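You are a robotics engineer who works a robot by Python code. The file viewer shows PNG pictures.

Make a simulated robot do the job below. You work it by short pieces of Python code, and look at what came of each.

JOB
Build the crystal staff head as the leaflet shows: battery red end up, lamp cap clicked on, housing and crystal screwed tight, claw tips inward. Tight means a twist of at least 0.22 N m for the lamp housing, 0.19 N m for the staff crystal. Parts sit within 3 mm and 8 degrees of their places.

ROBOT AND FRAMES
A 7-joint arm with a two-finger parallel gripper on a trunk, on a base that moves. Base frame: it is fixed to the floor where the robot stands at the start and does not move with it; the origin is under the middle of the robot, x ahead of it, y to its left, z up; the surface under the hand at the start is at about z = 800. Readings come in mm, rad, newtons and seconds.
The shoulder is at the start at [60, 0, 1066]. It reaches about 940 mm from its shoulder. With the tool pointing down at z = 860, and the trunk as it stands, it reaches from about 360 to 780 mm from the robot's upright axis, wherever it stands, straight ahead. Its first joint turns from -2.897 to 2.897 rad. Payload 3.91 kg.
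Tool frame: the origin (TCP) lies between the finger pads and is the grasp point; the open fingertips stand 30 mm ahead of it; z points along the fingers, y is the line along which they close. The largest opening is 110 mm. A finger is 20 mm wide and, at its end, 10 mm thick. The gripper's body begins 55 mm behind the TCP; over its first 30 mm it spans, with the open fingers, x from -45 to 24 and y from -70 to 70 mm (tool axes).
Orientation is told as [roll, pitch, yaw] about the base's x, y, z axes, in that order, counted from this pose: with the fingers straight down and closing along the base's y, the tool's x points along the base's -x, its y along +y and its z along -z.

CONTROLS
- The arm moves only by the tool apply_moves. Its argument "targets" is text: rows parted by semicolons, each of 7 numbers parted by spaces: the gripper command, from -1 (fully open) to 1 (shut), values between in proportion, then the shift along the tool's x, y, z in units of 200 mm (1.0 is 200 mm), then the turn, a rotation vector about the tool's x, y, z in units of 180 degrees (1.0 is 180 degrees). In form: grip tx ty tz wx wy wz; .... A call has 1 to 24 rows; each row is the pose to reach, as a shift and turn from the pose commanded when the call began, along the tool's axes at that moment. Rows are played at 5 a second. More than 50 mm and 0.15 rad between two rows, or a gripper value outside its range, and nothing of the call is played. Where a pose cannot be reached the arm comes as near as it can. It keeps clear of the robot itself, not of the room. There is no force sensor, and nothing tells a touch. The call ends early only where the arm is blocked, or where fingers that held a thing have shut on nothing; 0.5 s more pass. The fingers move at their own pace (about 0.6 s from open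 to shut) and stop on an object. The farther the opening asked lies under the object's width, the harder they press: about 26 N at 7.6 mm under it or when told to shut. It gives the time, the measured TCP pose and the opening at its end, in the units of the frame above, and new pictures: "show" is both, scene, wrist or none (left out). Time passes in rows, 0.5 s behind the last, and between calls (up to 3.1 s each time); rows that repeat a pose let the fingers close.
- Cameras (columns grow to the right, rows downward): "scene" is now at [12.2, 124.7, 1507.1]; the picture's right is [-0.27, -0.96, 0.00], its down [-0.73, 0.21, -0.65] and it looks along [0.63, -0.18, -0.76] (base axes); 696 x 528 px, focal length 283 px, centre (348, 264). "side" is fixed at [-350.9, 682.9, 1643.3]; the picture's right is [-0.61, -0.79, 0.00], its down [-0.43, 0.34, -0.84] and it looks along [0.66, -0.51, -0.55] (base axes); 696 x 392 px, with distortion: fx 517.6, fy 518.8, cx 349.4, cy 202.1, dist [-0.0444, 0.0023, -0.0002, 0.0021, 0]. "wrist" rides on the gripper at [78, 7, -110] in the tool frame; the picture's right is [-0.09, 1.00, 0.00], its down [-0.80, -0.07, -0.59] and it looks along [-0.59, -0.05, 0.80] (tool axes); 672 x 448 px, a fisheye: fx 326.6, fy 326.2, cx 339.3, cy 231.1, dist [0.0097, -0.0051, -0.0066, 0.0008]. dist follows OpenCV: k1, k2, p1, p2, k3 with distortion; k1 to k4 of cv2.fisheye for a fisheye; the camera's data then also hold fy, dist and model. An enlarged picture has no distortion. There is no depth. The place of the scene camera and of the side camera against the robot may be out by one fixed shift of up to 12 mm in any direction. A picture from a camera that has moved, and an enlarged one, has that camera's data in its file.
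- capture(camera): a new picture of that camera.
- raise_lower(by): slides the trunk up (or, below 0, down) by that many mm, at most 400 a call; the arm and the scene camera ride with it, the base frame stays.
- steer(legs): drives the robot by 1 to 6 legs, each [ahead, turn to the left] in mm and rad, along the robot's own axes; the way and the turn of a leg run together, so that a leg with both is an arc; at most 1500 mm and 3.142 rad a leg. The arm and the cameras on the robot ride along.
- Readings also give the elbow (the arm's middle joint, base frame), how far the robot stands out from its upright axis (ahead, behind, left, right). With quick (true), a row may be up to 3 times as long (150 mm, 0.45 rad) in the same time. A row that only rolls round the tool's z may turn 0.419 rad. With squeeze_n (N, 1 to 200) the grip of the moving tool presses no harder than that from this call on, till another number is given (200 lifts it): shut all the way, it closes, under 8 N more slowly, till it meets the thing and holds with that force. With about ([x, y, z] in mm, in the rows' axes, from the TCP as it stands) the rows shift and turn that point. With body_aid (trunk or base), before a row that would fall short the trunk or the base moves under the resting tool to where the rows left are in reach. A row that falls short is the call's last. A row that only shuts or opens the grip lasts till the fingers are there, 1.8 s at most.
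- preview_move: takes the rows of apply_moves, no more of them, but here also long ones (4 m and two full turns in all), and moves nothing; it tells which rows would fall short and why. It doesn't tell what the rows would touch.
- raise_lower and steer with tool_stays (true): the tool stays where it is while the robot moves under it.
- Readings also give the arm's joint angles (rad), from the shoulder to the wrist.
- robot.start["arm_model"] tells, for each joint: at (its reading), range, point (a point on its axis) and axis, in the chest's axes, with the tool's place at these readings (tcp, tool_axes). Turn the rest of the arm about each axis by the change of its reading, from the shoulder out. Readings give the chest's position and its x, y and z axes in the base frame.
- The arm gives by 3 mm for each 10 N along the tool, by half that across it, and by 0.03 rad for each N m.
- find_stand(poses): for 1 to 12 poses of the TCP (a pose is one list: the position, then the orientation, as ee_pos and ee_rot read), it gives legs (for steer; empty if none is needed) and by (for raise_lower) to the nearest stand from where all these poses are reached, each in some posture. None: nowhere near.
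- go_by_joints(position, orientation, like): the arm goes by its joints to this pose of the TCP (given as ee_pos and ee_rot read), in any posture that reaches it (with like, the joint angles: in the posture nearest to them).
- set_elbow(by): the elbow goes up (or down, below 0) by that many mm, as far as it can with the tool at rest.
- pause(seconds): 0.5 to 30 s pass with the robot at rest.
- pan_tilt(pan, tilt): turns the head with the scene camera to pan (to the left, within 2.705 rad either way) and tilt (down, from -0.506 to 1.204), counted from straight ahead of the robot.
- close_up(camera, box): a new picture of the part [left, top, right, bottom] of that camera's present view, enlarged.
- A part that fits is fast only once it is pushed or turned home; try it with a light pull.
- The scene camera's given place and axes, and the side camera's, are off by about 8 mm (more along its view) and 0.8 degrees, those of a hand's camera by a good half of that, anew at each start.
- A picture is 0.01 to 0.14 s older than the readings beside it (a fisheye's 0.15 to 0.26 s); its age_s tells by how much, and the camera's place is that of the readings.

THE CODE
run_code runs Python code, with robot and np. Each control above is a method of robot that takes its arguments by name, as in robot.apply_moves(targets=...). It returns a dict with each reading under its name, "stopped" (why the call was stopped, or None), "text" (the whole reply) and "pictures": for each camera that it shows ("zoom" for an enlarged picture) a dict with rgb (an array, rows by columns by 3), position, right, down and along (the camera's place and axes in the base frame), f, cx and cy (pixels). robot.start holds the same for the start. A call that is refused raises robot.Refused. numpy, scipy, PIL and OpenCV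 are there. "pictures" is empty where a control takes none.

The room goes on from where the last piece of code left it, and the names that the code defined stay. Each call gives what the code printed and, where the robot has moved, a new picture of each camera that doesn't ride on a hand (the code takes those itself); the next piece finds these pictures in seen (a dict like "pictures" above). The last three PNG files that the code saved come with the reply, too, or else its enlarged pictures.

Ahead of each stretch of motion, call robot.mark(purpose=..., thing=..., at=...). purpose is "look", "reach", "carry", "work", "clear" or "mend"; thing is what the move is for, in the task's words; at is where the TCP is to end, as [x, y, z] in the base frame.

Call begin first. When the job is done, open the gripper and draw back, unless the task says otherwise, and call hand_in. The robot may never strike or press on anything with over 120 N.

Request:
begin()

```text
The code runs in /workdir/runs/start0.
time_s: 0.0
ee_pos: [375.9, -164.2, 1200.7]
ee_rot: [0.0, 0.001, 0.001]
gripper_width: 109.8
joint angles: [0.353, -0.079, -0.117, 1.876, -0.009, 1.344, -0.468]
elbow: [66.1, -7.7, 1445.1]
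trunk travel left (down, up): [-511.0, 99.0]
robot x, y, heading: [1.5, 4.7, 0.004]
stands out: [430.0, 250.0, 258.0, 258.0]
chest position: [-0.8, -0.4, 1066.6]
chest axes: [[1.0, 0.0, 0.0], [0.0, 1.0, 0.0], [0.0, 0.0, 1.0]]
head pan, tilt: [-0.279, 0.862]
at 0 s; pictures: scene, side
```

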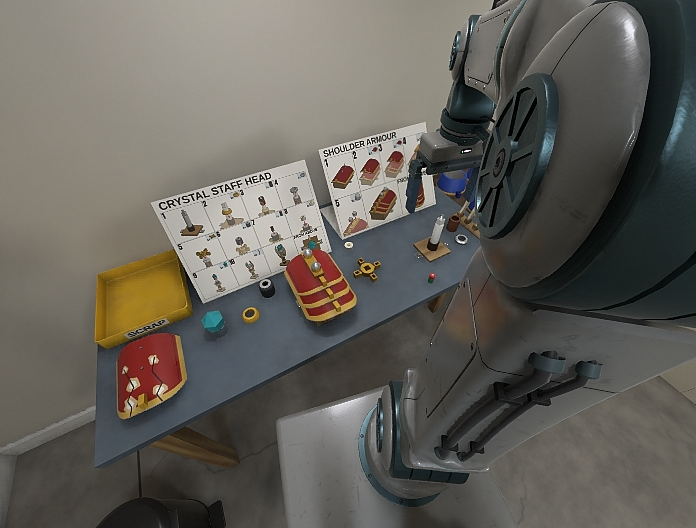

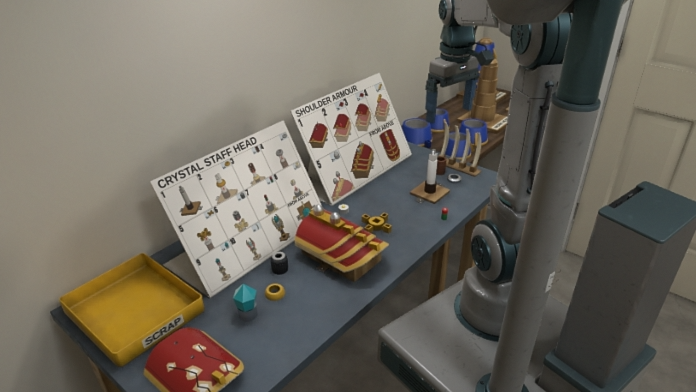

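```python
from PIL import Image
import cv2, json
print({k:v for k,v in robot.start.items() if k not in('pictures','text')})
def zoom(cam,box,name):
    r=robot.close_up(camera=cam,box=box)
    p=r['pictures']['zoom']
    Image.fromarray(p['rgb']).save(name+'.png')
    print(name,p['rgb'].shape,{k:v for k,v in p.items() if k!='rgb'})
    return p
z1=zoom('scene',[145,155,335,305],'z1')
z2=zoom('side',[145,115,325,300],'z2')
z3=zoom('scene',[335,160,500,300],'z3')
```

```text
{'stopped': None, 'time_s': 0.0, 'ee_pos': [375.9, -164.2, 1200.7], 'ee_rot': [0.0, 0.001, 0.001], 'gripper_width': 109.8, 'joint angles': [0.353, -0.079, -0.117, 1.876, -0.009, 1.344, -0.468], 'elbow': [66.1, -7.7, 1445.1], 'trunk travel left (down, up)': [-511.0, 99.0], 'robot x, y, heading': [1.5, 4.7, 0.004], 'stands out': [430.0, 250.0, 258.0, 258.0], 'chest position': [-0.8, -0.4, 1066.6], 'chest axes': [[1.0, 0.0, 0.0], [0.0, 1.0, 0.0], [0.0, 0.0, 1.0]], 'head pan, tilt': [-0.279, 0.862], 'arm_model': {'at': [0.35308, -0.07871, -0.11711, 1.87553, -0.00942, 1.34408, -0.46757], 'range': [[-2.86234, 2.86234], [-1.46608, 2.05949], [-2.56563, 2.56563], [0.03491, 2.56563], [-2.86234, 2.86234], [-2.00713, 2.00713], [-3.00197, 3.00197]], 'point': [[60.0, 0.0, -159.9], [60.0, 0.0, 0.1], [51.6, 3.1, 113.7], [65.5, -6.8, 381.8], [170.4, -60.1, 393.5], [377.4, -164.7, 340.0], [377.4, -164.7, 270.0]], 'axis': [[0.0, 0.0, -1.0], [0.3457, 0.9383, 0.0], [-0.0738, 0.0272, 0.9969], [0.4526, 0.8916, 0.0092], [0.8698, -0.4392, -0.2247], [0.4508, 0.8926, 0.0001], [0.0001, 0.0001, -1.0]], 'slides': [False, False, False, False, False, False, False], 'tcp': [377.4, -164.7, 135.0], 'tool_axes': [[-1.0, 0.0002, -0.0001], [0.0002, 1.0, 0.0001], [0.0001, 0.0001, -1.0]]}}
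z1 (528, 696, 3) {'position': array([  12.2,  124.7, 1507.1]), 'right': array([-0.2749, -0.9615,  0.    ]), 'down': array([-0.7296,  0.2085, -0.6513]), 'along': array([ 0.6262, -0.1791, -0.7588]), 'f': 995.8, 'cx': 728.2, 'cy': 383.7, 'age_s': 0.089}
z2 (390, 696, 3) {'position': array([-350.9,  682.9, 1643.3]), 'right': array([-0.6123, -0.7906,  0.    ]), 'down': array([-0.4334,  0.3356, -0.8364]), 'along': array([ 0.6613, -0.5121, -0.5482]), 'f': 1081.0, 'cx': 589.3, 'cy': 183.2, 'age_s': 0.084}
z3 (528, 696, 3) {'position': array([  12.2,  124.7, 1507.1]), 'right': array([-0.2749, -0.9615,  0.    ]), 'down': array([-0.7296,  0.2085, -0.6513]), 'along': array([ 0.6262, -0.1791, -0.7588]), 'f': 1066.9, 'cx': 85.9, 'cy': 392.2, 'age_s': 0.089}
at 0 s; pictures: z1.png, z2.png, z3.png
```

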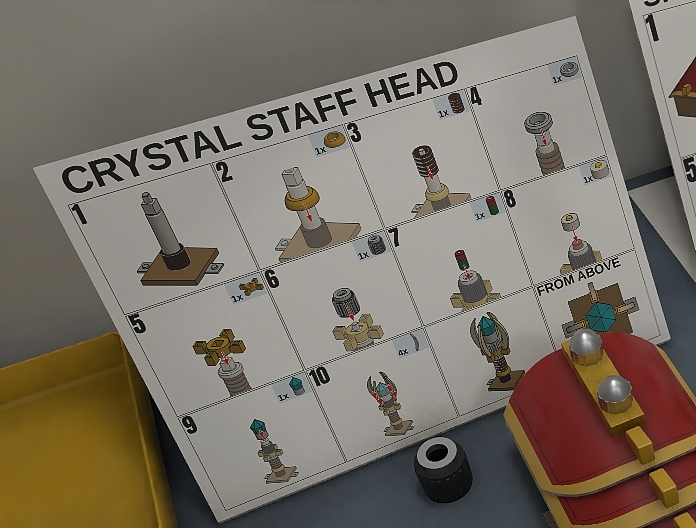

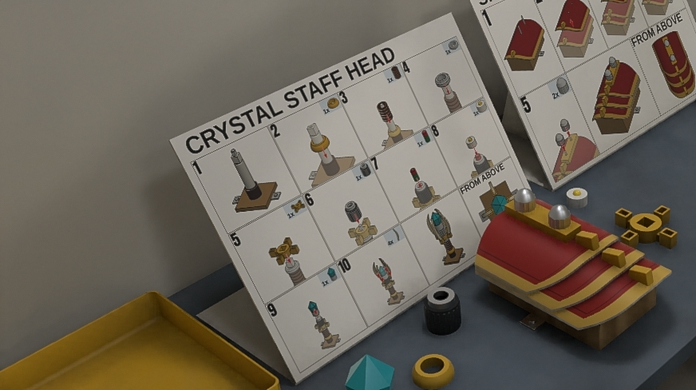

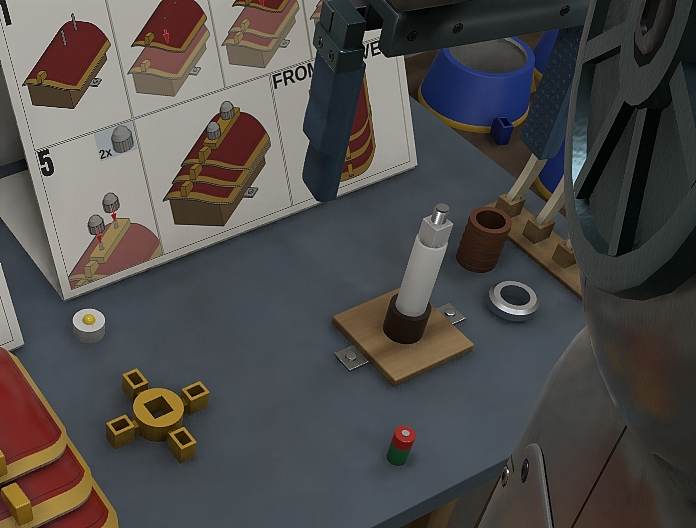

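```python
z1=zoom('scene',[155,175,265,250],'z1')
z2=zoom('scene',[225,165,325,245],'z2')
z3=zoom('scene',[175,225,275,300],'z3')
```

```text
z1 (528, 696, 3) {'position': array([  12.2,  124.7, 1507.1]), 'right': array([-0.2749, -0.9615,  0.    ]), 'down': array([-0.7296,  0.2085, -0.6513]), 'along': array([ 0.6262, -0.1791, -0.7588]), 'f': 1790.0, 'cx': 1221.2, 'cy': 589.9, 'age_s': 0.089}
z2 (528, 696, 3) {'position': array([  12.2,  124.7, 1507.1]), 'right': array([-0.2749, -0.9615,  0.    ]), 'down': array([-0.7296,  0.2085, -0.6513]), 'along': array([ 0.6262, -0.1791, -0.7588]), 'f': 1867.1, 'cx': 829.8, 'cy': 653.4, 'age_s': 0.089}
z3 (528, 696, 3) {'position': array([  12.2,  124.7, 1507.1]), 'right': array([-0.2749, -0.9615,  0.    ]), 'down': array([-0.7296,  0.2085, -0.6513]), 'along': array([ 0.6262, -0.1791, -0.7588]), 'f': 1969.0, 'cx': 1204.1, 'cy': 274.4, 'age_s': 0.089}
at 0 s; pictures: z1.png, z2.png, z3.png
```

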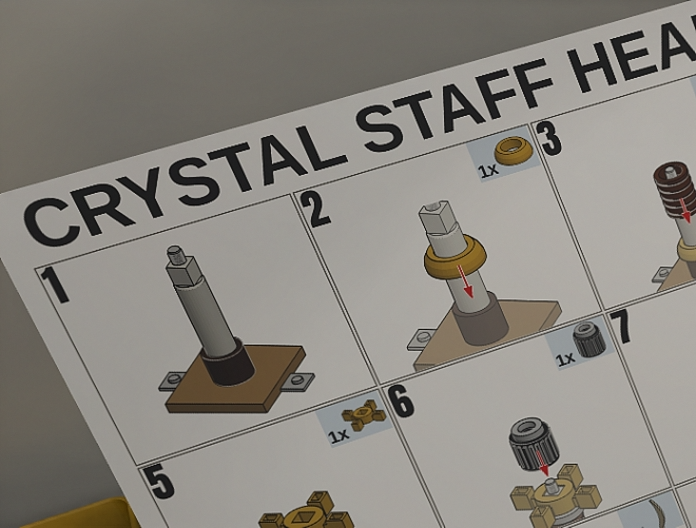

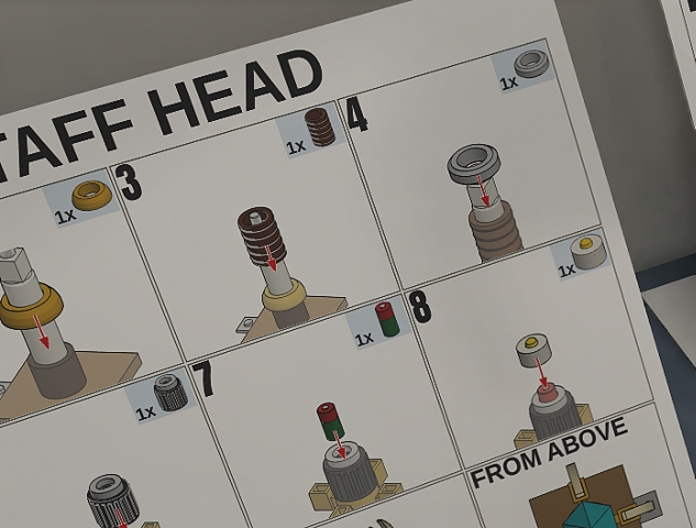

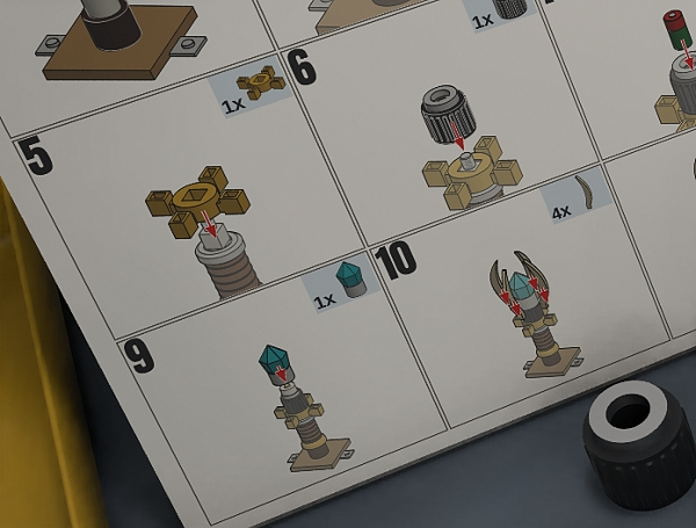

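```python
z1=zoom('scene',[235,220,325,290],'z1')
z2=zoom('scene',[190,265,290,345],'z2')
z3=zoom('side',[395,105,505,230],'z3')
```

```text
z1 (528, 696, 3) {'position': array([  12.2,  124.7, 1507.1]), 'right': array([-0.2749, -0.9615,  0.    ]), 'down': array([-0.7296,  0.2085, -0.6513]), 'along': array([ 0.6262, -0.1791, -0.7588]), 'f': 2133.9, 'cx': 860.9, 'cy': 331.9, 'age_s': 0.089}
z2 (528, 696, 3) {'position': array([  12.2,  124.7, 1507.1]), 'right': array([-0.2749, -0.9615,  0.    ]), 'down': array([-0.7296,  0.2085, -0.6513]), 'along': array([ 0.6262, -0.1791, -0.7588]), 'f': 1867.1, 'cx': 1060.8, 'cy': -6.6, 'age_s': 0.089}
z3 (390, 696, 3) {'position': array([-350.9,  682.9, 1643.3]), 'right': array([-0.6123, -0.7906,  0.    ]), 'down': array([-0.4334,  0.3356, -0.8364]), 'along': array([ 0.6613, -0.5121, -0.5482]), 'f': 1610.1, 'cx': 34.1, 'cy': 302.5, 'age_s': 0.084}
at 0 s; pictures: z1.png, z2.png, z3.png
```

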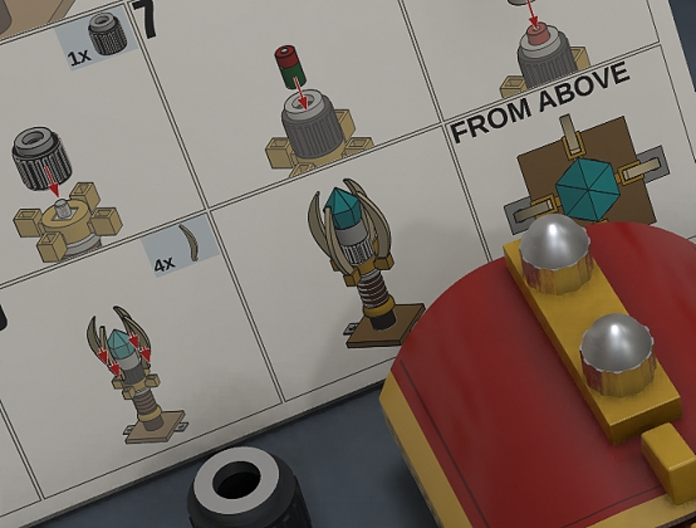

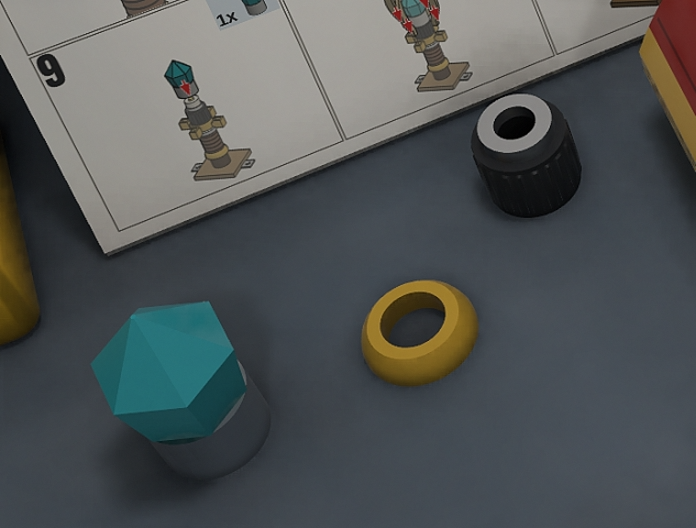

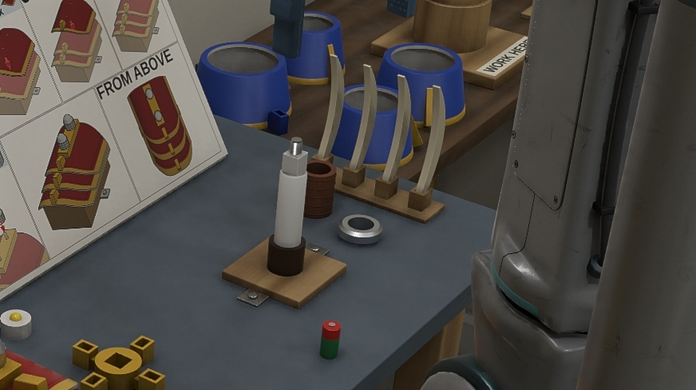

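```python
from scipy.spatial.transform import Rotation as Rot
from scipy.optimize import least_squares
from PIL import ImageDraw
np.set_printoptions(precision=3,suppress=True,linewidth=160)
def ray(p,u,v):
    if p.get('dist') is not None and len(p.get('dist'))>0:
        K=np.array([[p['f'],0,p['cx']],[0,p.get('fy',p['f']),p['cy']],[0,0,1.]])
        pt=np.array([[[u,v]]],float); D=np.array(p['dist'],float)
        x,y=(cv2.fisheye.undistortPoints(pt,K,D) if len(D)==4 else cv2.undistortPoints(pt,K,D))[0,0]
    else:
        x=(u-p['cx'])/p['f']; y=(v-p['cy'])/p['f']
    d=np.array(p['along'])+x*np.array(p['right'])+y*np.array(p['down'])
    return np.array(p['position'],float),d/np.linalg.norm(d)
def proj(p,X):
    X=np.atleast_2d(np.array(X,float))-np.array(p['position'])
    c=np.stack([X@np.array(p['right']),X@np.array(p['down']),X@np.array(p['along'])],1)
    if p.get('dist') is not None and len(p.get('dist'))>0:
        K=np.array([[p['f'],0,p['cx']],[0,p.get('fy',p['f']),p['cy']],[0,0,1.]]); D=np.array(p['dist'],float)
        if len(D)==4: o=cv2.fisheye.projectPoints(c[None],np.zeros(3),np.zeros(3),K,D)[0][0]
        else: o=cv2.projectPoints(c,np.zeros(3),np.zeros(3),K,D)[0][:,0]
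        return o
    return np.stack([p['cx']+p['f']*c[:,0]/c[:,2],p['cy']+p['f']*c[:,1]/c[:,2]],1)
def onz(p,u,v,z):
    o,d=ray(p,u,v); return o+d*(z-o[2])/d[2]
def tri(*obs):
    A=np.zeros((3,3));b=np.zeros(3);rs=[]
    for p,u,v in obs:
        o,d=ray(p,u,v);M=np.eye(3)-np.outer(d,d);A+=M;b+=M@o;rs.append((o,M))
    X=np.linalg.solve(A,b)
    return X,[round(float(np.linalg.norm(M@(X-o))),2) for o,M in rs]
def zoom(cam,box,name=None):
    r=robot.close_up(camera=cam,box=[float(b) for b in box])
    p=r['pictures']['zoom']
    if name: Image.fromarray(p['rgb']).save(name+'.png')
    return p
S={}
S['sc_stand']=zoom('scene',[385,200,501,288],'z1')
S['sd_stand']=zoom('side',[375,140,491,205],'z2')
S['sd_claw']=zoom('side',[400,115,516,180],'z3')
print({k:(v if k!='rgb' else v.shape) for k,v in robot.start['pictures']['side'].items()})
```

```text
{'position': array([-350.9,  682.9, 1643.3]), 'right': array([-0.612, -0.791,  0.   ]), 'down': array([-0.433,  0.336, -0.836]), 'along': array([ 0.661, -0.512, -0.548]), 'f': 517.6, 'cx': 349.4, 'cy': 202.1, 'fy': 518.8, 'dist': array([-0.044,  0.002, -0.   ,  0.002,  0.   ]), 'model': 'radial', 'age_s': 0.084, 'rgb': (392, 696, 3)}
at 0 s; pictures: z1.png, z2.png, z3.png
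```

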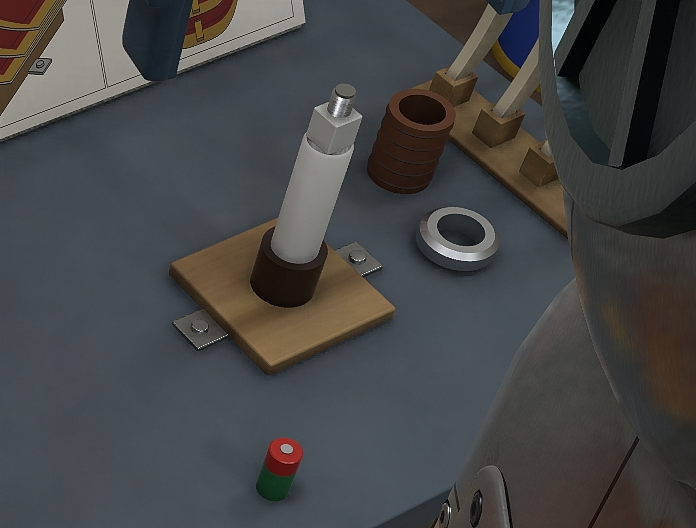

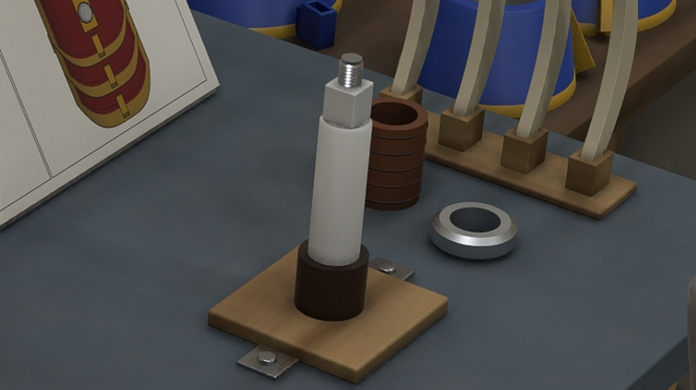

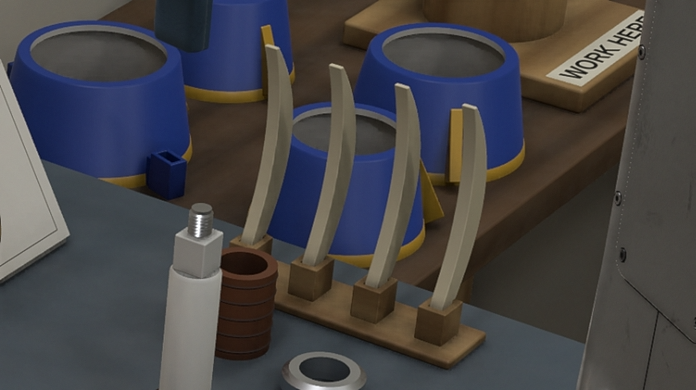

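```python
a,b=S['sc_stand'],S['sd_stand']
for n,(u1,v1),(u2,v2) in [('studtop',(344,91),(351,58)),('bolt near',(200,326),(266,356)),('bolt far',(357,256),(387,265)),('c1',(170,266),(209,311)),('c2',(270,366),(357,370)),('c3',(395,308),(447,298)),('grip top',(422,108),(394,112)),('silver top',(460,229),(475,218))]:
    print(n,*tri((a,u1,v1),(b,u2,v2)))
S['sc_left']=zoom('scene',[180,260,296,348],'z1')
S['sd_left']=zoom('side',[210,245,326,315],'z2')
w=robot.capture(camera='wrist')['pictures']['wrist']
Image.fromarray(w['rgb']).save('z3.png')
print({k:(v if k!='rgb' else v.shape) for k,v in w.items()})
```

```text
studtop [ 581.044 -345.2    939.463] [8.58, 8.58]
bolt near [ 568.584 -289.649  791.79 ] [8.38, 8.38]
bolt far [ 595.729 -404.792  789.937] [8.85, 8.85]
c1 [ 610.    -288.415  799.439] [8.8, 8.8]
c2 [ 528.515 -313.284  794.094] [8.48, 8.48]
c3 [ 554.302 -407.324  787.753] [8.26, 8.26]
grip top [ 660.035 -470.487  834.268] [9.78, 9.78]
silver top [ 596.265 -472.688  793.879] [8.84, 8.84]
{'position': array([ 299.2, -158.5, 1311.4]), 'right': array([0.089, 0.996, 0.   ]), 'down': array([ 0.8  , -0.072,  0.595]), 'along': array([ 0.593, -0.053, -0.804]), 'f': 326.6, 'cx': 339.3, 'cy': 231.1, 'fy': 326.2, 'dist': array([ 0.01 , -0.005, -0.007,  0.001]), 'model': 'fisheye', 'age_s': 0.201, 'rgb': (448, 672, 3)}
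at 0 s; pictures: z1.png, z2.png, z3.png
```

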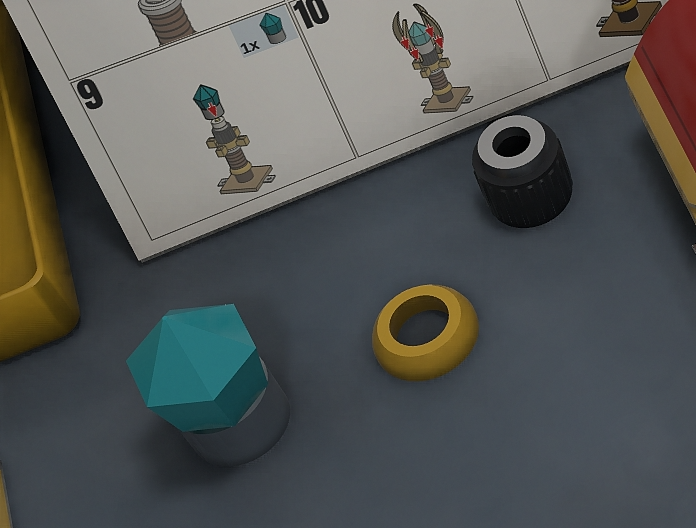

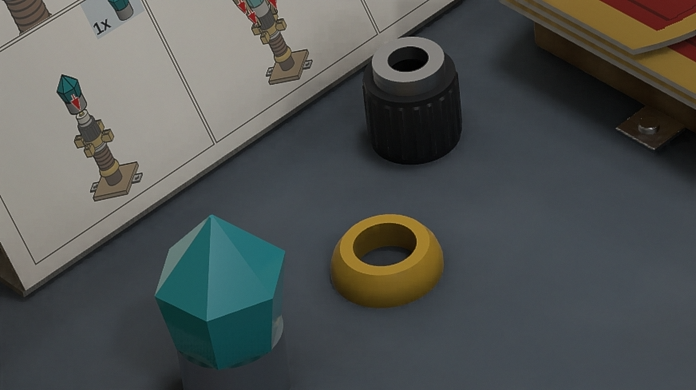

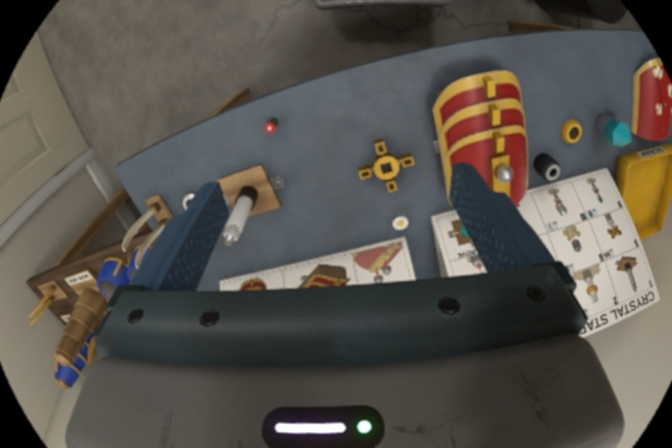

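```python
S['w0']=w
S['w0_stand']=zoom('wrist',[190,150,330,250],'z1')
S['w0_hub']=zoom('wrist',[320,135,470,240],'z2')
S['w0_left']=zoom('wrist',[520,105,640,190],'z3')
for k in ['w0_stand','w0_hub','w0_left']:
    print({kk:(v if kk!='rgb' else v.shape) for kk,v in S[k].items()})
r=robot.capture(camera='wrist'); print(r['text']); print(r.keys())
```

```text
{'position': array([ 299.2, -158.5, 1311.4]), 'right': array([0.089, 0.996, 0.   ]), 'down': array([ 0.8  , -0.072,  0.595]), 'along': array([ 0.593, -0.053, -0.804]), 'f': 1419.0, 'cx': 712.4, 'cy': 485.4, 'age_s': 0.201, 'rgb': (672, 672, 3)}
{'position': array([ 299.2, -158.5, 1311.4]), 'right': array([0.089, 0.996, 0.   ]), 'down': array([ 0.8  , -0.072,  0.595]), 'along': array([ 0.593, -0.053, -0.804]), 'f': 1353.9, 'cx': 82.1, 'cy': 533.7, 'age_s': 0.201, 'rgb': (672, 672, 3)}
{'position': array([ 299.2, -158.5, 1311.4]), 'right': array([0.089, 0.996, 0.   ]), 'down': array([ 0.8  , -0.072,  0.595]), 'along': array([ 0.593, -0.053, -0.804]), 'f': 824.2, 'cx': -510.9, 'cy': 642.4, 'age_s': 0.201, 'rgb': (672, 672, 3)}
taken
dict_keys(['stopped', 'text', 'taken', 'pictures'])
at 0 s; pictures: z1.png, z2.png, z3.png
```

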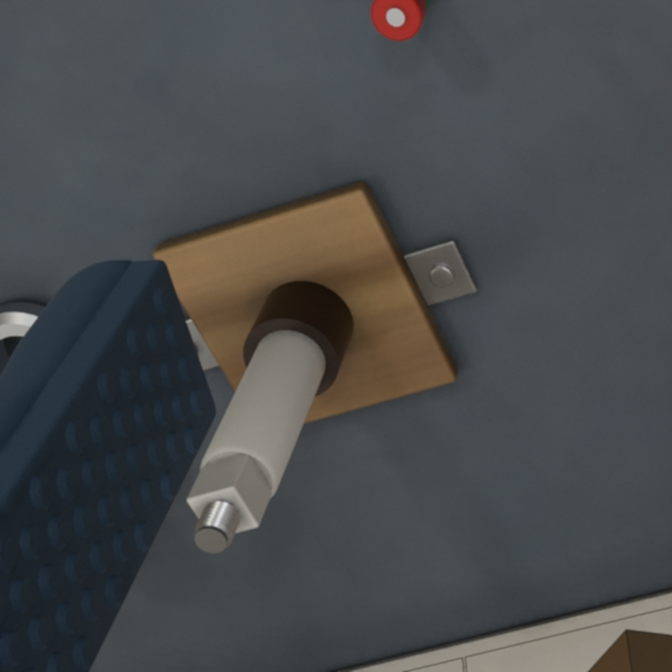

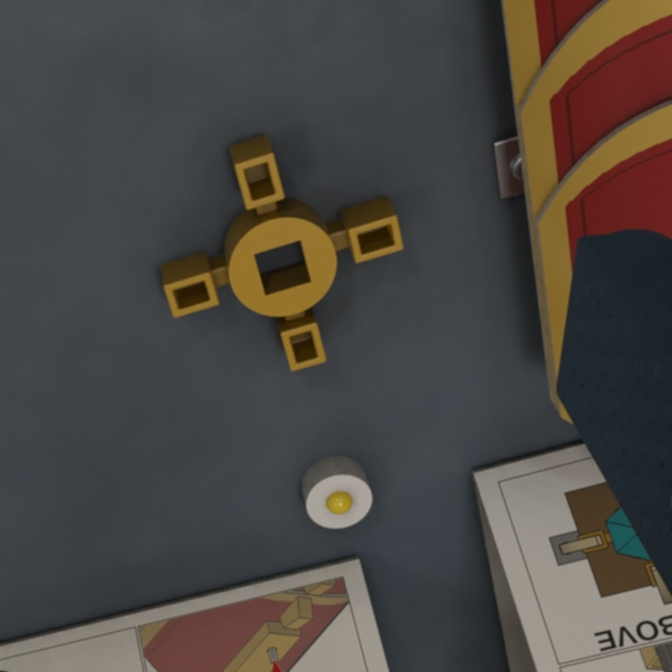

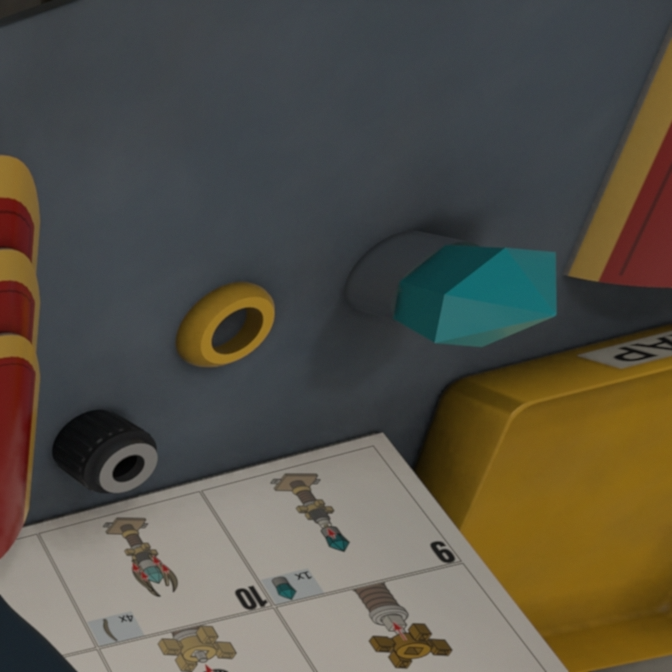

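```python
S['sc_hub']=zoom('scene',[320,215,436,303],'z1')
S['sd_hub']=zoom('side',[320,185,436,250],'z2')
S['sd_under']=zoom('side',[250,170,560,392],'z3')
```

```text
at 0 s; pictures: z1.png, z2.png, z3.png
```

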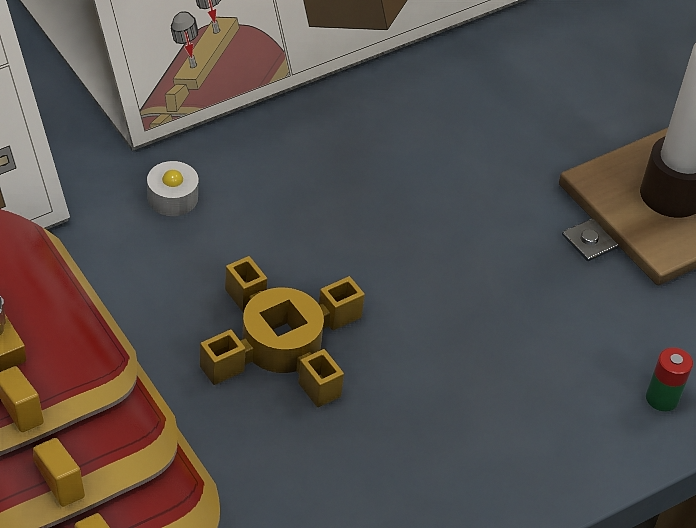

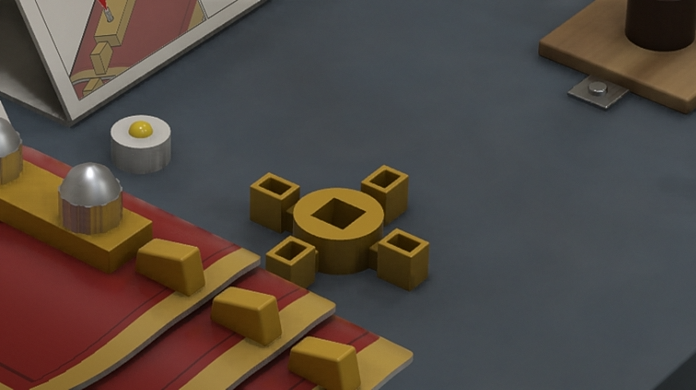

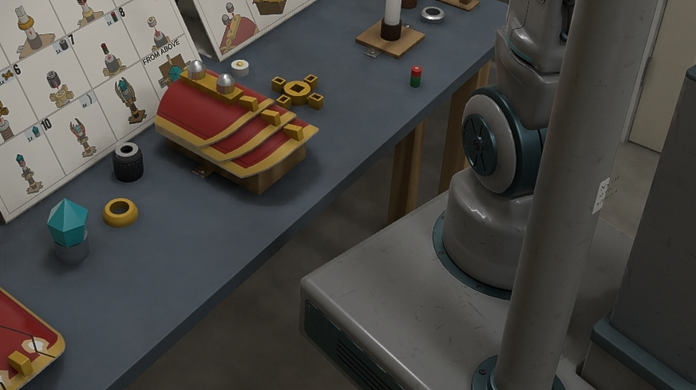

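```python
def camtype(k): return 'scene' if k.startswith('sc') else 'side' if k.startswith('sd') else 'wrist'
CAL={'scene':np.zeros(6),'side':np.zeros(6),'wrist':np.zeros(6)}
def corr(p,c):
    R=np.stack([p['right'],p['down'],p['along']],1)
    U,_,Vt=np.linalg.svd(R);R=U@Vt
    q=dict(p);q['position']=np.array(p['position'])+R@c[:3]
    R2=R@Rot.from_rotvec(c[3:]).as_matrix()
    q['right'],q['down'],q['along']=R2[:,0],R2[:,1],R2[:,2]
    return q
def C(k): return corr(S[k],CAL[camtype(k)])
OBS={
'stud':[('sc_stand',344,91),('sd_stand',351,58),('w0_stand',211,539)],
'boltN':[('sc_stand',200,326),('sd_stand',266,356),('w0_stand',441,276)],
'c1':[('sc_stand',170,266),('sd_stand',209,311),('w0_stand',455,381)],
'c2':[('sc_stand',270,366),('sd_stand',357,370),('w0_stand',362,188)],
'c3':[('sc_stand',395,308),('sd_stand',447,298),('w0_stand',155,253)],
'bat':[('sc_stand',286.5,449),('w0_stand',395.5,17.5)],
'hub':[('sc_hub',283,318),('sd_hub',338,213.5),('w0_hub',283,267.5)],
'hubA':[('sc_hub',246,271.5),('sd_hub',275,186),('w0_hub',304,346)],
'hubB':[('sc_hub',342,291),('sd_hub',384.5,178),('w0_hub',192,295)],
'hubC':[('sc_hub',321,365),('sd_hub',403,242),('w0_hub',259.5,181.5)],
'hubD':[('sc_hub',222.5,345),('sd_hub',291,250),('w0_hub',375.5,239)],
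'led':[('sc_hub',173,178),('sd_hub',141,129),('w0_hub',339,502)],
'gold':[('sc_left',419,320),('sd_left',385,244),('w0_left',238,331)],
'hous':[('sc_left',511,142),('sd_left',408,59),('w0_left',128,468)],
'crtip':[('sc_left',166,316),('sd_left',212,214),('w0_left',556,317)],
'leafBL':[('sc_left',140,260),('sd_left',24,292),('w0_left',383,434)],
'leaf2BL':[('sc_hub',133,147),('sd_hub',72,120),('w0_hub',359,560)],
'grip':[('sc_stand',422,108),('sd_stand',394,112)],
'silver':[('sc_stand',460,229),('sd_stand',475,218)],
}
def bundle(OBS,verbose=True):
    names=list(OBS);X0=np.array([tri(*[(C(k),u,v) for k,u,v in OBS[n]])[0] for n in names])
    def f(x):
        cal={'scene':x[:6],'side':x[6:12],'wrist':x[12:18]};X=x[18:].reshape(-1,3);r=[]
        cams={}
        for n,P in zip(names,X):
            for k,u,v in OBS[n]:
                if k not in cams: cams[k]=corr(S[k],cal[camtype(k)])
                r+=list((proj(cams[k],P)[0]-[u,v])/1.0)
        r+=list(x[:3]/9)+list(x[3:6]/0.01)+list(x[6:9]/9)+list(x[9:12]/0.01)+list(x[12:15]/3)+list(x[15:18]/0.005)
        return np.array(r)
    x0=np.concatenate([CAL['scene'],CAL['side'],CAL['wrist'],X0.ravel()])
    s=least_squares(f,x0,loss='soft_l1',x_scale='jac')
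    x=s.x;CAL.update({'scene':x[:6],'side':x[6:12],'wrist':x[12:18]})
    P=dict(zip(names,x[18:].reshape(-1,3)))
    if verbose:
        print(CAL)
        for n in names: print(n,P[n],[np.round(proj(C(k),P[n])[0]-[u,v],1).tolist() for k,u,v in OBS[n]])
    return P
P=bundle(OBS)
S['sc0']=robot.start['pictures']['scene'];S['sd0']=robot.start['pictures']['side']
zt=P['leafBL'][2]
print('table edge',onz(C('sc0'),95,465,zt),onz(C('sc0'),455,283,zt),onz(C('w0'),118,165,zt))
print('legs',onz(C('sc0'),236,462,0),onz(C('sc0'),432,308,0))
```

```text
{'scene': array([ 7.429,  0.378,  0.039, -0.002,  0.006,  0.003]), 'side': array([ 1.701, -3.482, -2.356,  0.008, -0.   ,  0.003]), 'wrist': array([ 0.795, -0.035,  0.491,  0.   , -0.   , -0.001])}
stud [ 568.166 -342.979  956.027] [[0.1, -0.6], [0.1, 0.3], [0.1, -0.1]]
boltN [ 556.248 -288.542  810.649] [[-0.3, -0.6], [0.8, 0.5], [0.1, 0.1]]
c1 [ 602.677 -291.804  813.586] [[0.6, -2.7], [-0.9, 0.2], [-0.0, -1.1]]
c2 [ 514.517 -309.398  815.461] [[0.2, 0.1], [-0.0, -0.0], [0.1, 0.1]]
c3 [ 534.238 -395.865  815.284] [[-0.7, 0.2], [0.7, -0.1], [-0.1, 0.3]]
bat [ 445.032 -276.784  839.302] [[-0.7, -0.3], [-0.4, -0.2]]
hub [ 535.937 -100.482  825.254] [[-0.3, 0.0], [0.1, -0.1], [-0.1, -0.0]]
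hubA [571.578 -91.961 825.146] [[0.0, 0.7], [0.1, -0.2], [0.1, 0.4]]
hubB [ 544.392 -136.298  825.673] [[-0.3, 0.2], [0.0, -0.2], [-0.1, -0.0]]
hubC [ 500.268 -109.095  825.322] [[0.3, 1.0], [0.1, -0.2], [0.2, 0.5]]
hubD [527.319 -64.95  825.033] [[0.2, 0.4], [-0.2, -0.2], [0.0, 0.1]]
led [653.389 -75.342 821.321] [[-0.1, 0.2], [0.4, 0.2], [0.1, 0.5]]
gold [477.308 263.823 817.505] [[0.4, 0.1], [-0.2, 0.0], [0.2, 0.0]]
hous [545.086 208.536 847.485] [[0.5, -0.1], [0.1, 0.5], [0.5, 0.6]]
crtip [455.708 347.453 895.532] [[-0.2, -0.4], [-0.0, 0.0], [-0.2, -0.5]]
leafBL [556.206 393.855 806.848] [[-0.4, 0.2], [0.1, -0.3], [-0.4, -0.1]]
leaf2BL [694.872 -63.495 810.224] [[0.2, -0.4], [-0.4, -0.2], [-0.1, -0.7]]
grip [ 640.576 -461.484  857.46 ] [[0.4, 0.5], [-0.5, -0.3]]
silver [ 574.167 -458.804  822.263] [[0.1, 0.1], [-0.1, -0.0]]
table edge [212.987 589.031 806.848] [ 417.764 -347.178  806.848] [ 472.127 -608.532  806.848]
legs [286.297 543.703   0.   ] [ 756.049 -646.529   -0.   ]
at 0 s; pictures: none, as the robot has not moved
```

```python
print('platform corner',tri((C('sc0'),278,421),(C('sd0'),379,331)))
S['sd_grip']=zoom('side',[390,0,530,135],'z1')
S['sc_arm']=zoom('scene',[255,235,385,335],'z2')
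S['sd_arm']=zoom('side',[265,195,410,290],'z3')
```

```text
platform corner (array([164.963, 209.745, 904.257]), [0.81, 0.81])
at 0 s; pictures: z1.png, z2.png, z3.png
```

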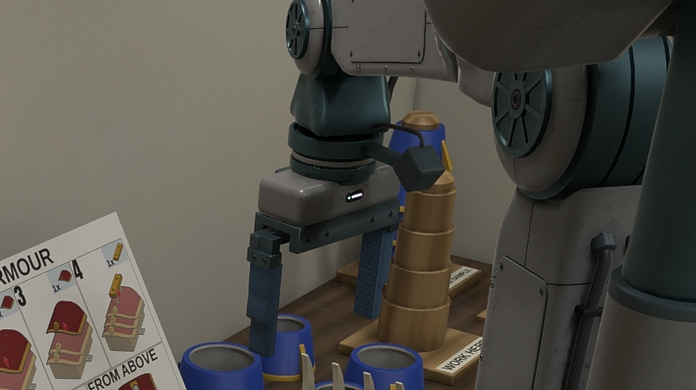

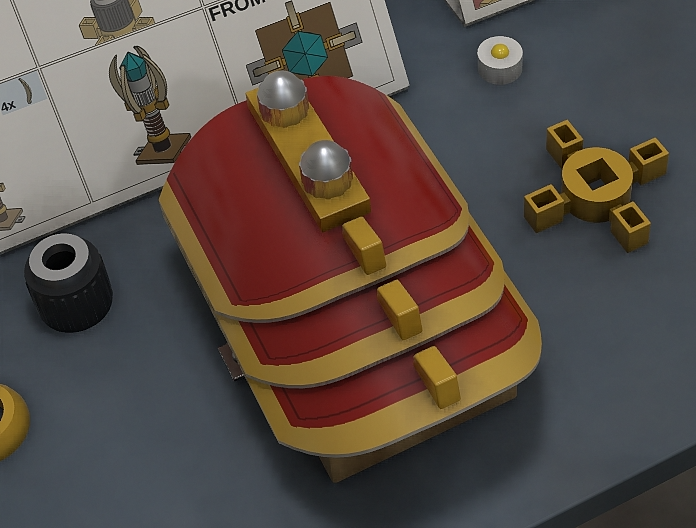

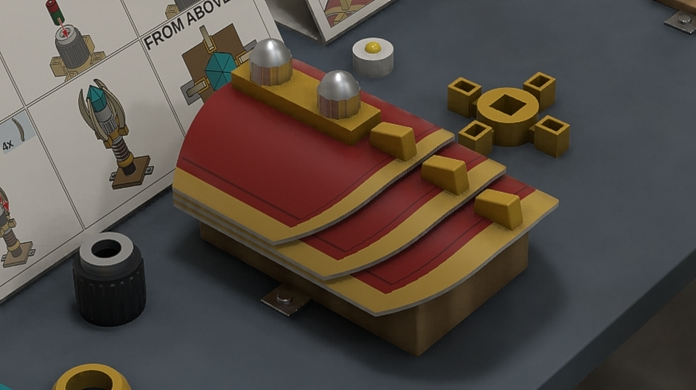

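```python
print('nut1',tri((C('sc_arm'),281,80),(C('sd_arm'),270,39)))
print('nut2',tri((C('sc_arm'),325,149),(C('sd_arm'),339,71)))
print('arm back left',tri((C('sc_arm'),160,197),(C('sd_arm'),173,188)))
print('arm front left',tri((C('sc_arm'),278,441),(C('sd_arm'),376,313)))
print('arm front right',tri((C('sc_arm'),538,322),(C('sd_arm'),558,199)))
print('leaf TL',tri((C('sc0'),150,203),(C('sd0'),151,181)),'TR',tri((C('sc0'),305,160),(C('sd0'),285,121)))
print('leaf2 TL',tri((C('sc0'),318,150),(C('sd0'),291,111)),'TR',tri((C('sc0'),425,121),(C('sd0'),380,73)))
print('leaf2 BR',tri((C('sc_stand'),304,24),(C('sd_stand'),218,86)))
print('sock0',tri((C('sc_stand'),455,78),(C('sd_claw'),251,241)))
print('sock1',tri((C('sc_stand'),500,115),(C('sd_claw'),311,262)))
for u,v in [(251,241),(311,262),(374,284),(439,308)]:
    print(onz(C('sd_claw'),u,v,836))
print('leg', onz(C('sd_under'),405,240,0), onz(C('sd_under'),405,140,700))
poses=[[477,264,838,0,0,0.2],[456,347,860,0,0,0.2],[445,-277,850,0,0,0.2],[640,-461,860,0,0,0.2],[690,-510,960,0,0,0.2],[690,-510,1100,0,0,0.2],[568,-343,1150,0,0,0.2],[653,-75,838,0,0,0.2]]
print(robot.find_stand(poses=poses))
```

```text
nut1 (array([560.23 ,  73.468, 934.749]), [1.21, 1.21])
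nut2 (array([505.823,  61.224, 935.224]), [0.73, 0.73])
arm back left (array([564.544, 148.84 , 854.541]), [0.96, 0.96])
arm front left (array([400.701, 114.971, 845.084]), [0.02, 0.02])
arm front right (array([417.832, -31.357, 854.606]), [7.97, 7.97])
leaf TL (array([ 695.626,  427.758, 1070.397]), [0.19, 0.19]) TR (array([ 789.563,   20.444, 1070.033]), [1.09, 1.09])
leaf2 TL (array([ 836.833,  -29.044, 1070.429]), [0.8, 0.8]) TR (array([ 918.316, -431.378, 1076.338]), [2.55, 2.55])
leaf2 BR (array([ 784.703, -472.667,  810.108]), [0.32, 0.32])
sock0 (array([ 684.406, -517.102,  833.538]), [0.44, 0.44])
sock1 (array([ 645.527, -524.33 ,  834.04 ]), [0.49, 0.49])
[ 681.856 -513.563  836.   ]
[ 643.743 -521.466  836.   ]
[ 604.753 -529.604  836.   ]
[ 564.571 -536.66   836.   ]
leg [ 737.318 -661.949    0.   ] [ 441.116 -263.956  700.   ]
{'stopped': None, 'text': 'legs: [[0.0, -0.785], [212.1, 0.0], [0.0, 1.309]]\nby: 0.0', 'legs': [[0.0, -0.785], [212.1, 0.0], [0.0, 1.309]], 'by': 0.0, 'pictures': {}}
at 0 s; pictures: scene, side
```

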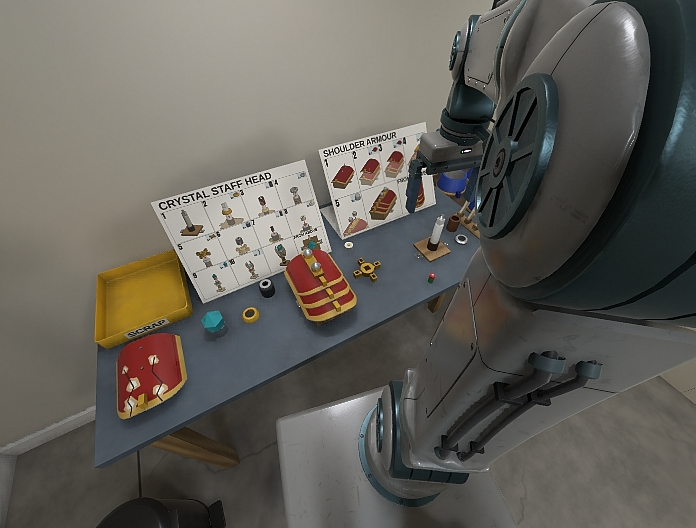

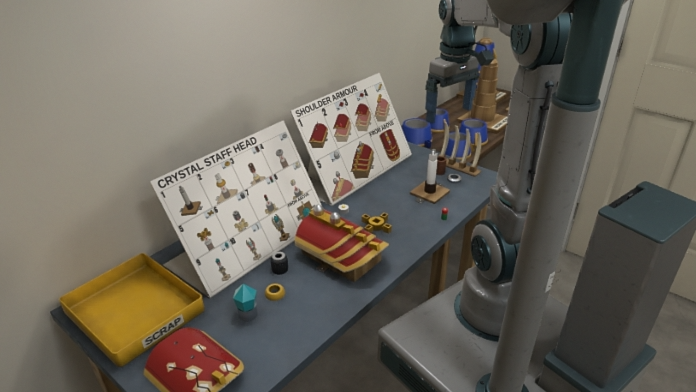

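```python
R0=np.diag([-1.,1,-1])
def RY(yaw): return Rot.from_euler('z',yaw).as_matrix()@R0
def Rrpy(e): return Rot.from_euler('xyz',e).as_matrix()@R0
def rpy(R): return Rot.from_matrix(R@R0).as_euler('xyz')
ST={'p':np.array([377.0,-164.7,1201.0]),'R':RY(0),'w':110.}
def rowtxt(p,R,w,p0=None,R0_=None):
    p0=ST['p'] if p0 is None else p0; Rb=ST['R'] if R0_ is None else R0_
    t=Rb.T@(np.array(p)-p0)/200; rv=Rot.from_matrix(Rb.T@R).as_rotvec()/np.pi
    return ' '.join('%.6f'%v for v in [np.clip(1-w/55,-1,1),*t,*rv])
def test_from(bx,by,bh,seq):
    Rb=Rot.from_euler('z',bh).as_matrix()
    rows=[rowtxt(Rb.T@(np.array(p)-[bx,by,0]),RY(y-bh),110) for p,y in seq]
    print(robot.preview_move(targets='; '.join(rows))['text'])
B=(72,-187,0.0)
test_from(*B,[((456,347,1050),.21),((456,347,845),.21),((456,347,1050),.21),((568,-343,1150),.21),((568,-343,880),.21),((568,-343,1050),.21),((445,-277,1000),.21),((445,-277,845),.21),((445,-277,1050),.21),((684,-517,1050),.21),((684,-517,900),.21),((684,-517,1120),.21)])
test_from(*B,[((684,-517,1050),-1.36),((684,-517,900),-1.36),((684,-517,1120),-1.36),((568,-343,1150),-1.36)])
test_from(*B,[((684,-517,1050),1.78),((684,-517,900),1.78),((684,-517,1120),1.78),((568,-343,1150),1.78)])
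print(onz(C('sd0'),575,253,0))
```

```text
every row is in reach
every row is in reach
every row is in reach
[  579.04  -1498.613     0.   ]
at 0 s; pictures: scene, side
```

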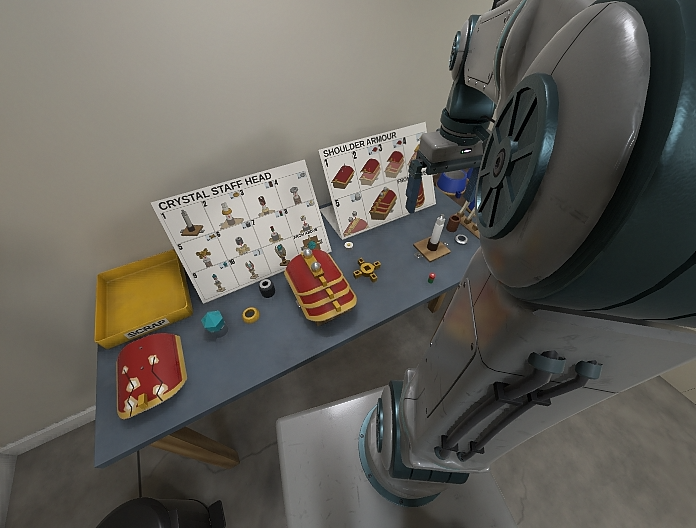

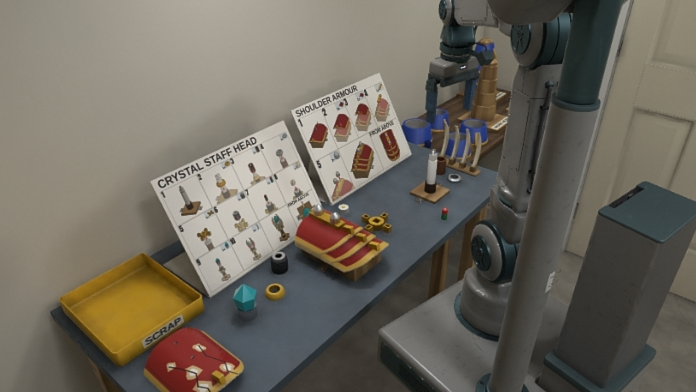

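```python
robot.mark(purpose='reach',thing='staff head parts (one stand that reaches them all)',at=[449,-352,1201])
r=robot.steer(legs=[[0,-1.2],[200,0],[0,1.2]])
print(r['text'])
LAST=r
S['w1']=robot.capture(camera='wrist')['pictures']['wrist']
print({k:(v if k!='rgb' else v.shape) for k,v in S['w1'].items()})
Image.fromarray(S['w1']['rgb']).save('z1.png')
```

```text
time_s: 7.6
ee_pos: [455.4, -356.5, 1200.5]
ee_rot: [0.0, 0.001, 0.003]
gripper_width: 109.8
joint angles: [0.353, -0.079, -0.117, 1.876, -0.01, 1.344, -0.468]
elbow: [141.7, -200.0, 1443.7]
trunk travel left (down, up): [-511.0, 99.0]
robot x, y, heading: [75.4, -192.4, 0.006]
stands out: [430.0, 259.0, 258.0, 258.0]
chest position: [77.4, -193.5, 1066.1]
chest axes: [[1.0, 0.0019, 0.0], [-0.0019, 1.0, 0.0001], [0.0, -0.0001, 1.0]]
head pan, tilt: [-0.279, 0.862]
{'position': array([ 377.1, -350.7, 1309.8]), 'right': array([ 0.087,  0.996, -0.001]), 'down': array([ 0.801, -0.07 ,  0.595]), 'along': array([ 0.592, -0.053, -0.804]), 'f': 326.6, 'cx': 339.3, 'cy': 231.1, 'fy': 326.2, 'dist': array([ 0.01 , -0.005, -0.007,  0.001]), 'model': 'fisheye', 'age_s': 0.196, 'rgb': (448, 672, 3)}
at 8 s; pictures: scene, side, z1.png
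```

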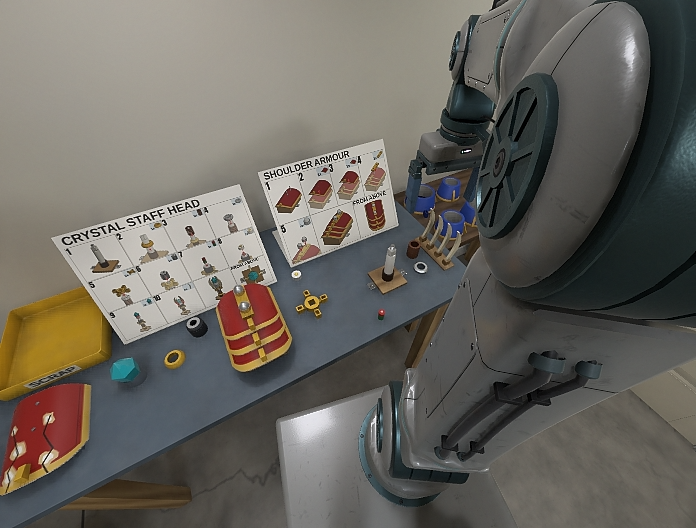

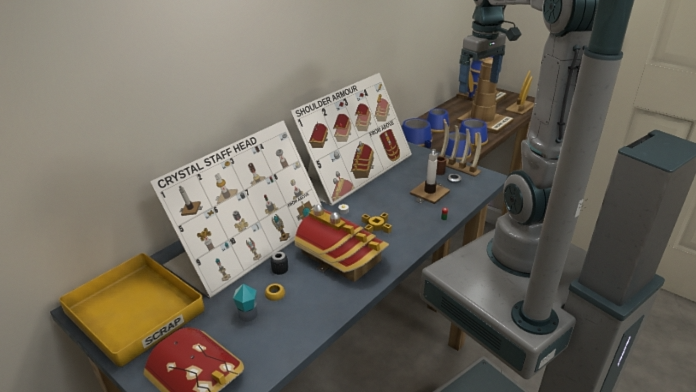

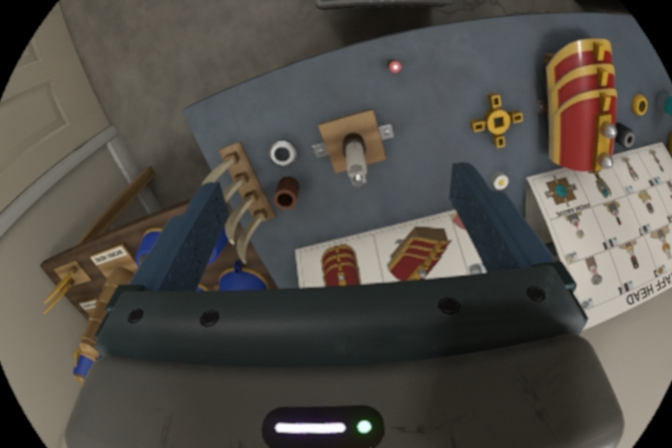

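```python
ST['p']=np.array([455.1,-357.0,1200.5]);ST['R']=RY(0.002)
S['w1_stand']=zoom('wrist',[300,90,412,202],'z1')
S['w1_claw']=zoom('wrist',[195,135,310,265],'z2')
S['w1_hub']=zoom('wrist',[445,85,557,197],'z3')
S['w1_bat']=zoom('wrist',[340,30,450,130])
S['sc1']=seen['scene']
S['sc1_stand']=zoom('scene',[340,235,456,323])
S['sc1_claw']=zoom('scene',[380,195,496,283])
S['sc1_hub']=zoom('scene',[255,250,371,338])
S['sc1_left']=zoom('scene',[100,305,216,393])
```

```text
at 8 s; pictures: z1.png, z2.png, z3.png
```

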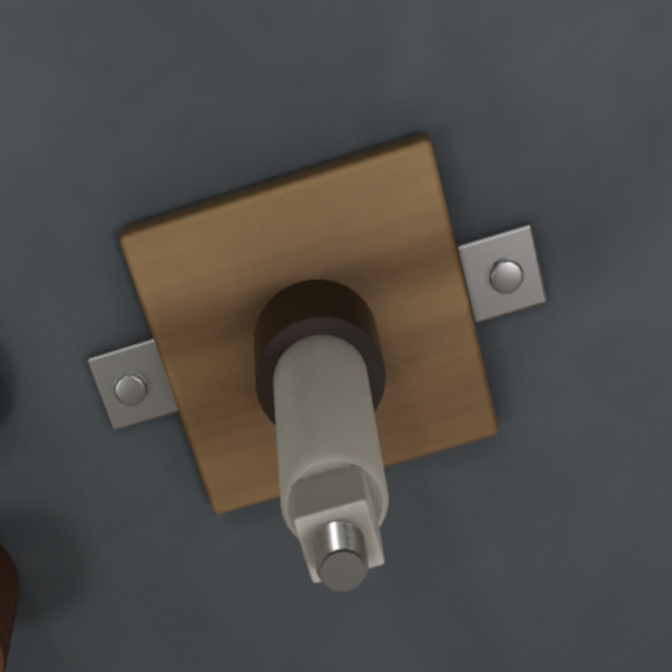

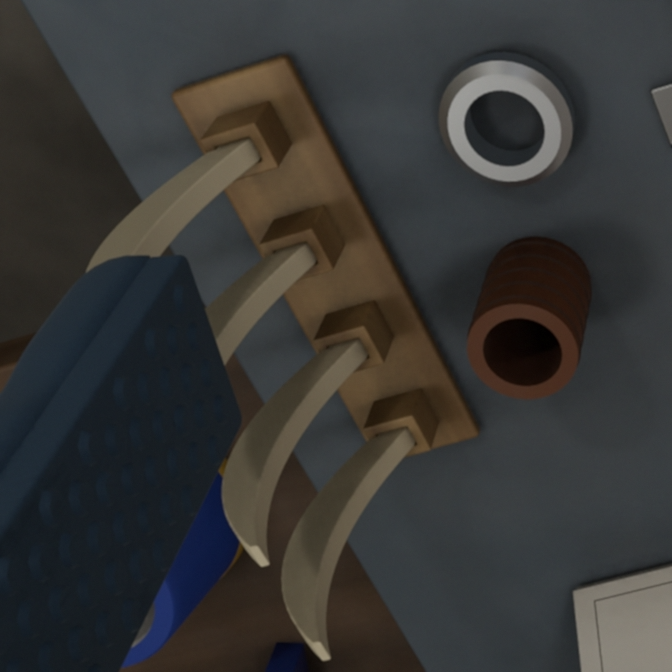

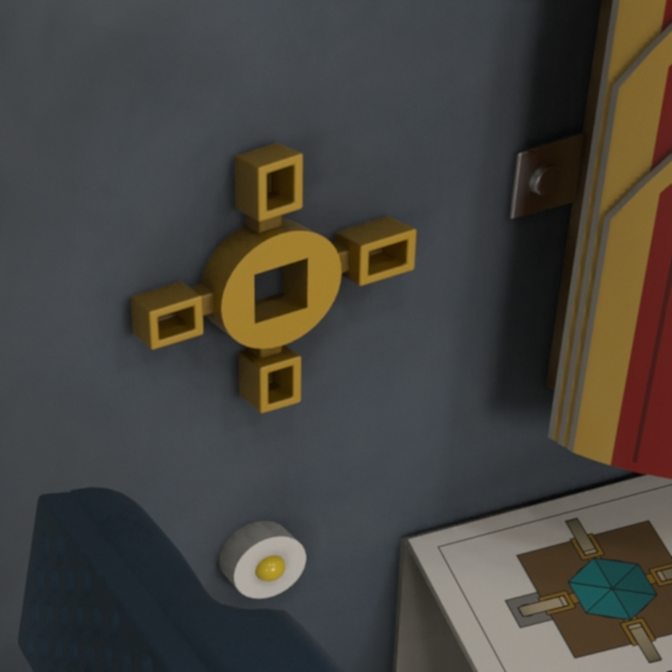

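```python
def show(*ks):
    for i,k in enumerate(ks): Image.fromarray(S[k]['rgb']).save('z%d.png'%(i+1))
show('sc1_stand','sc1_claw','sc1_left')
```

```text
at 8 s; pictures: z1.png, z2.png, z3.png
```

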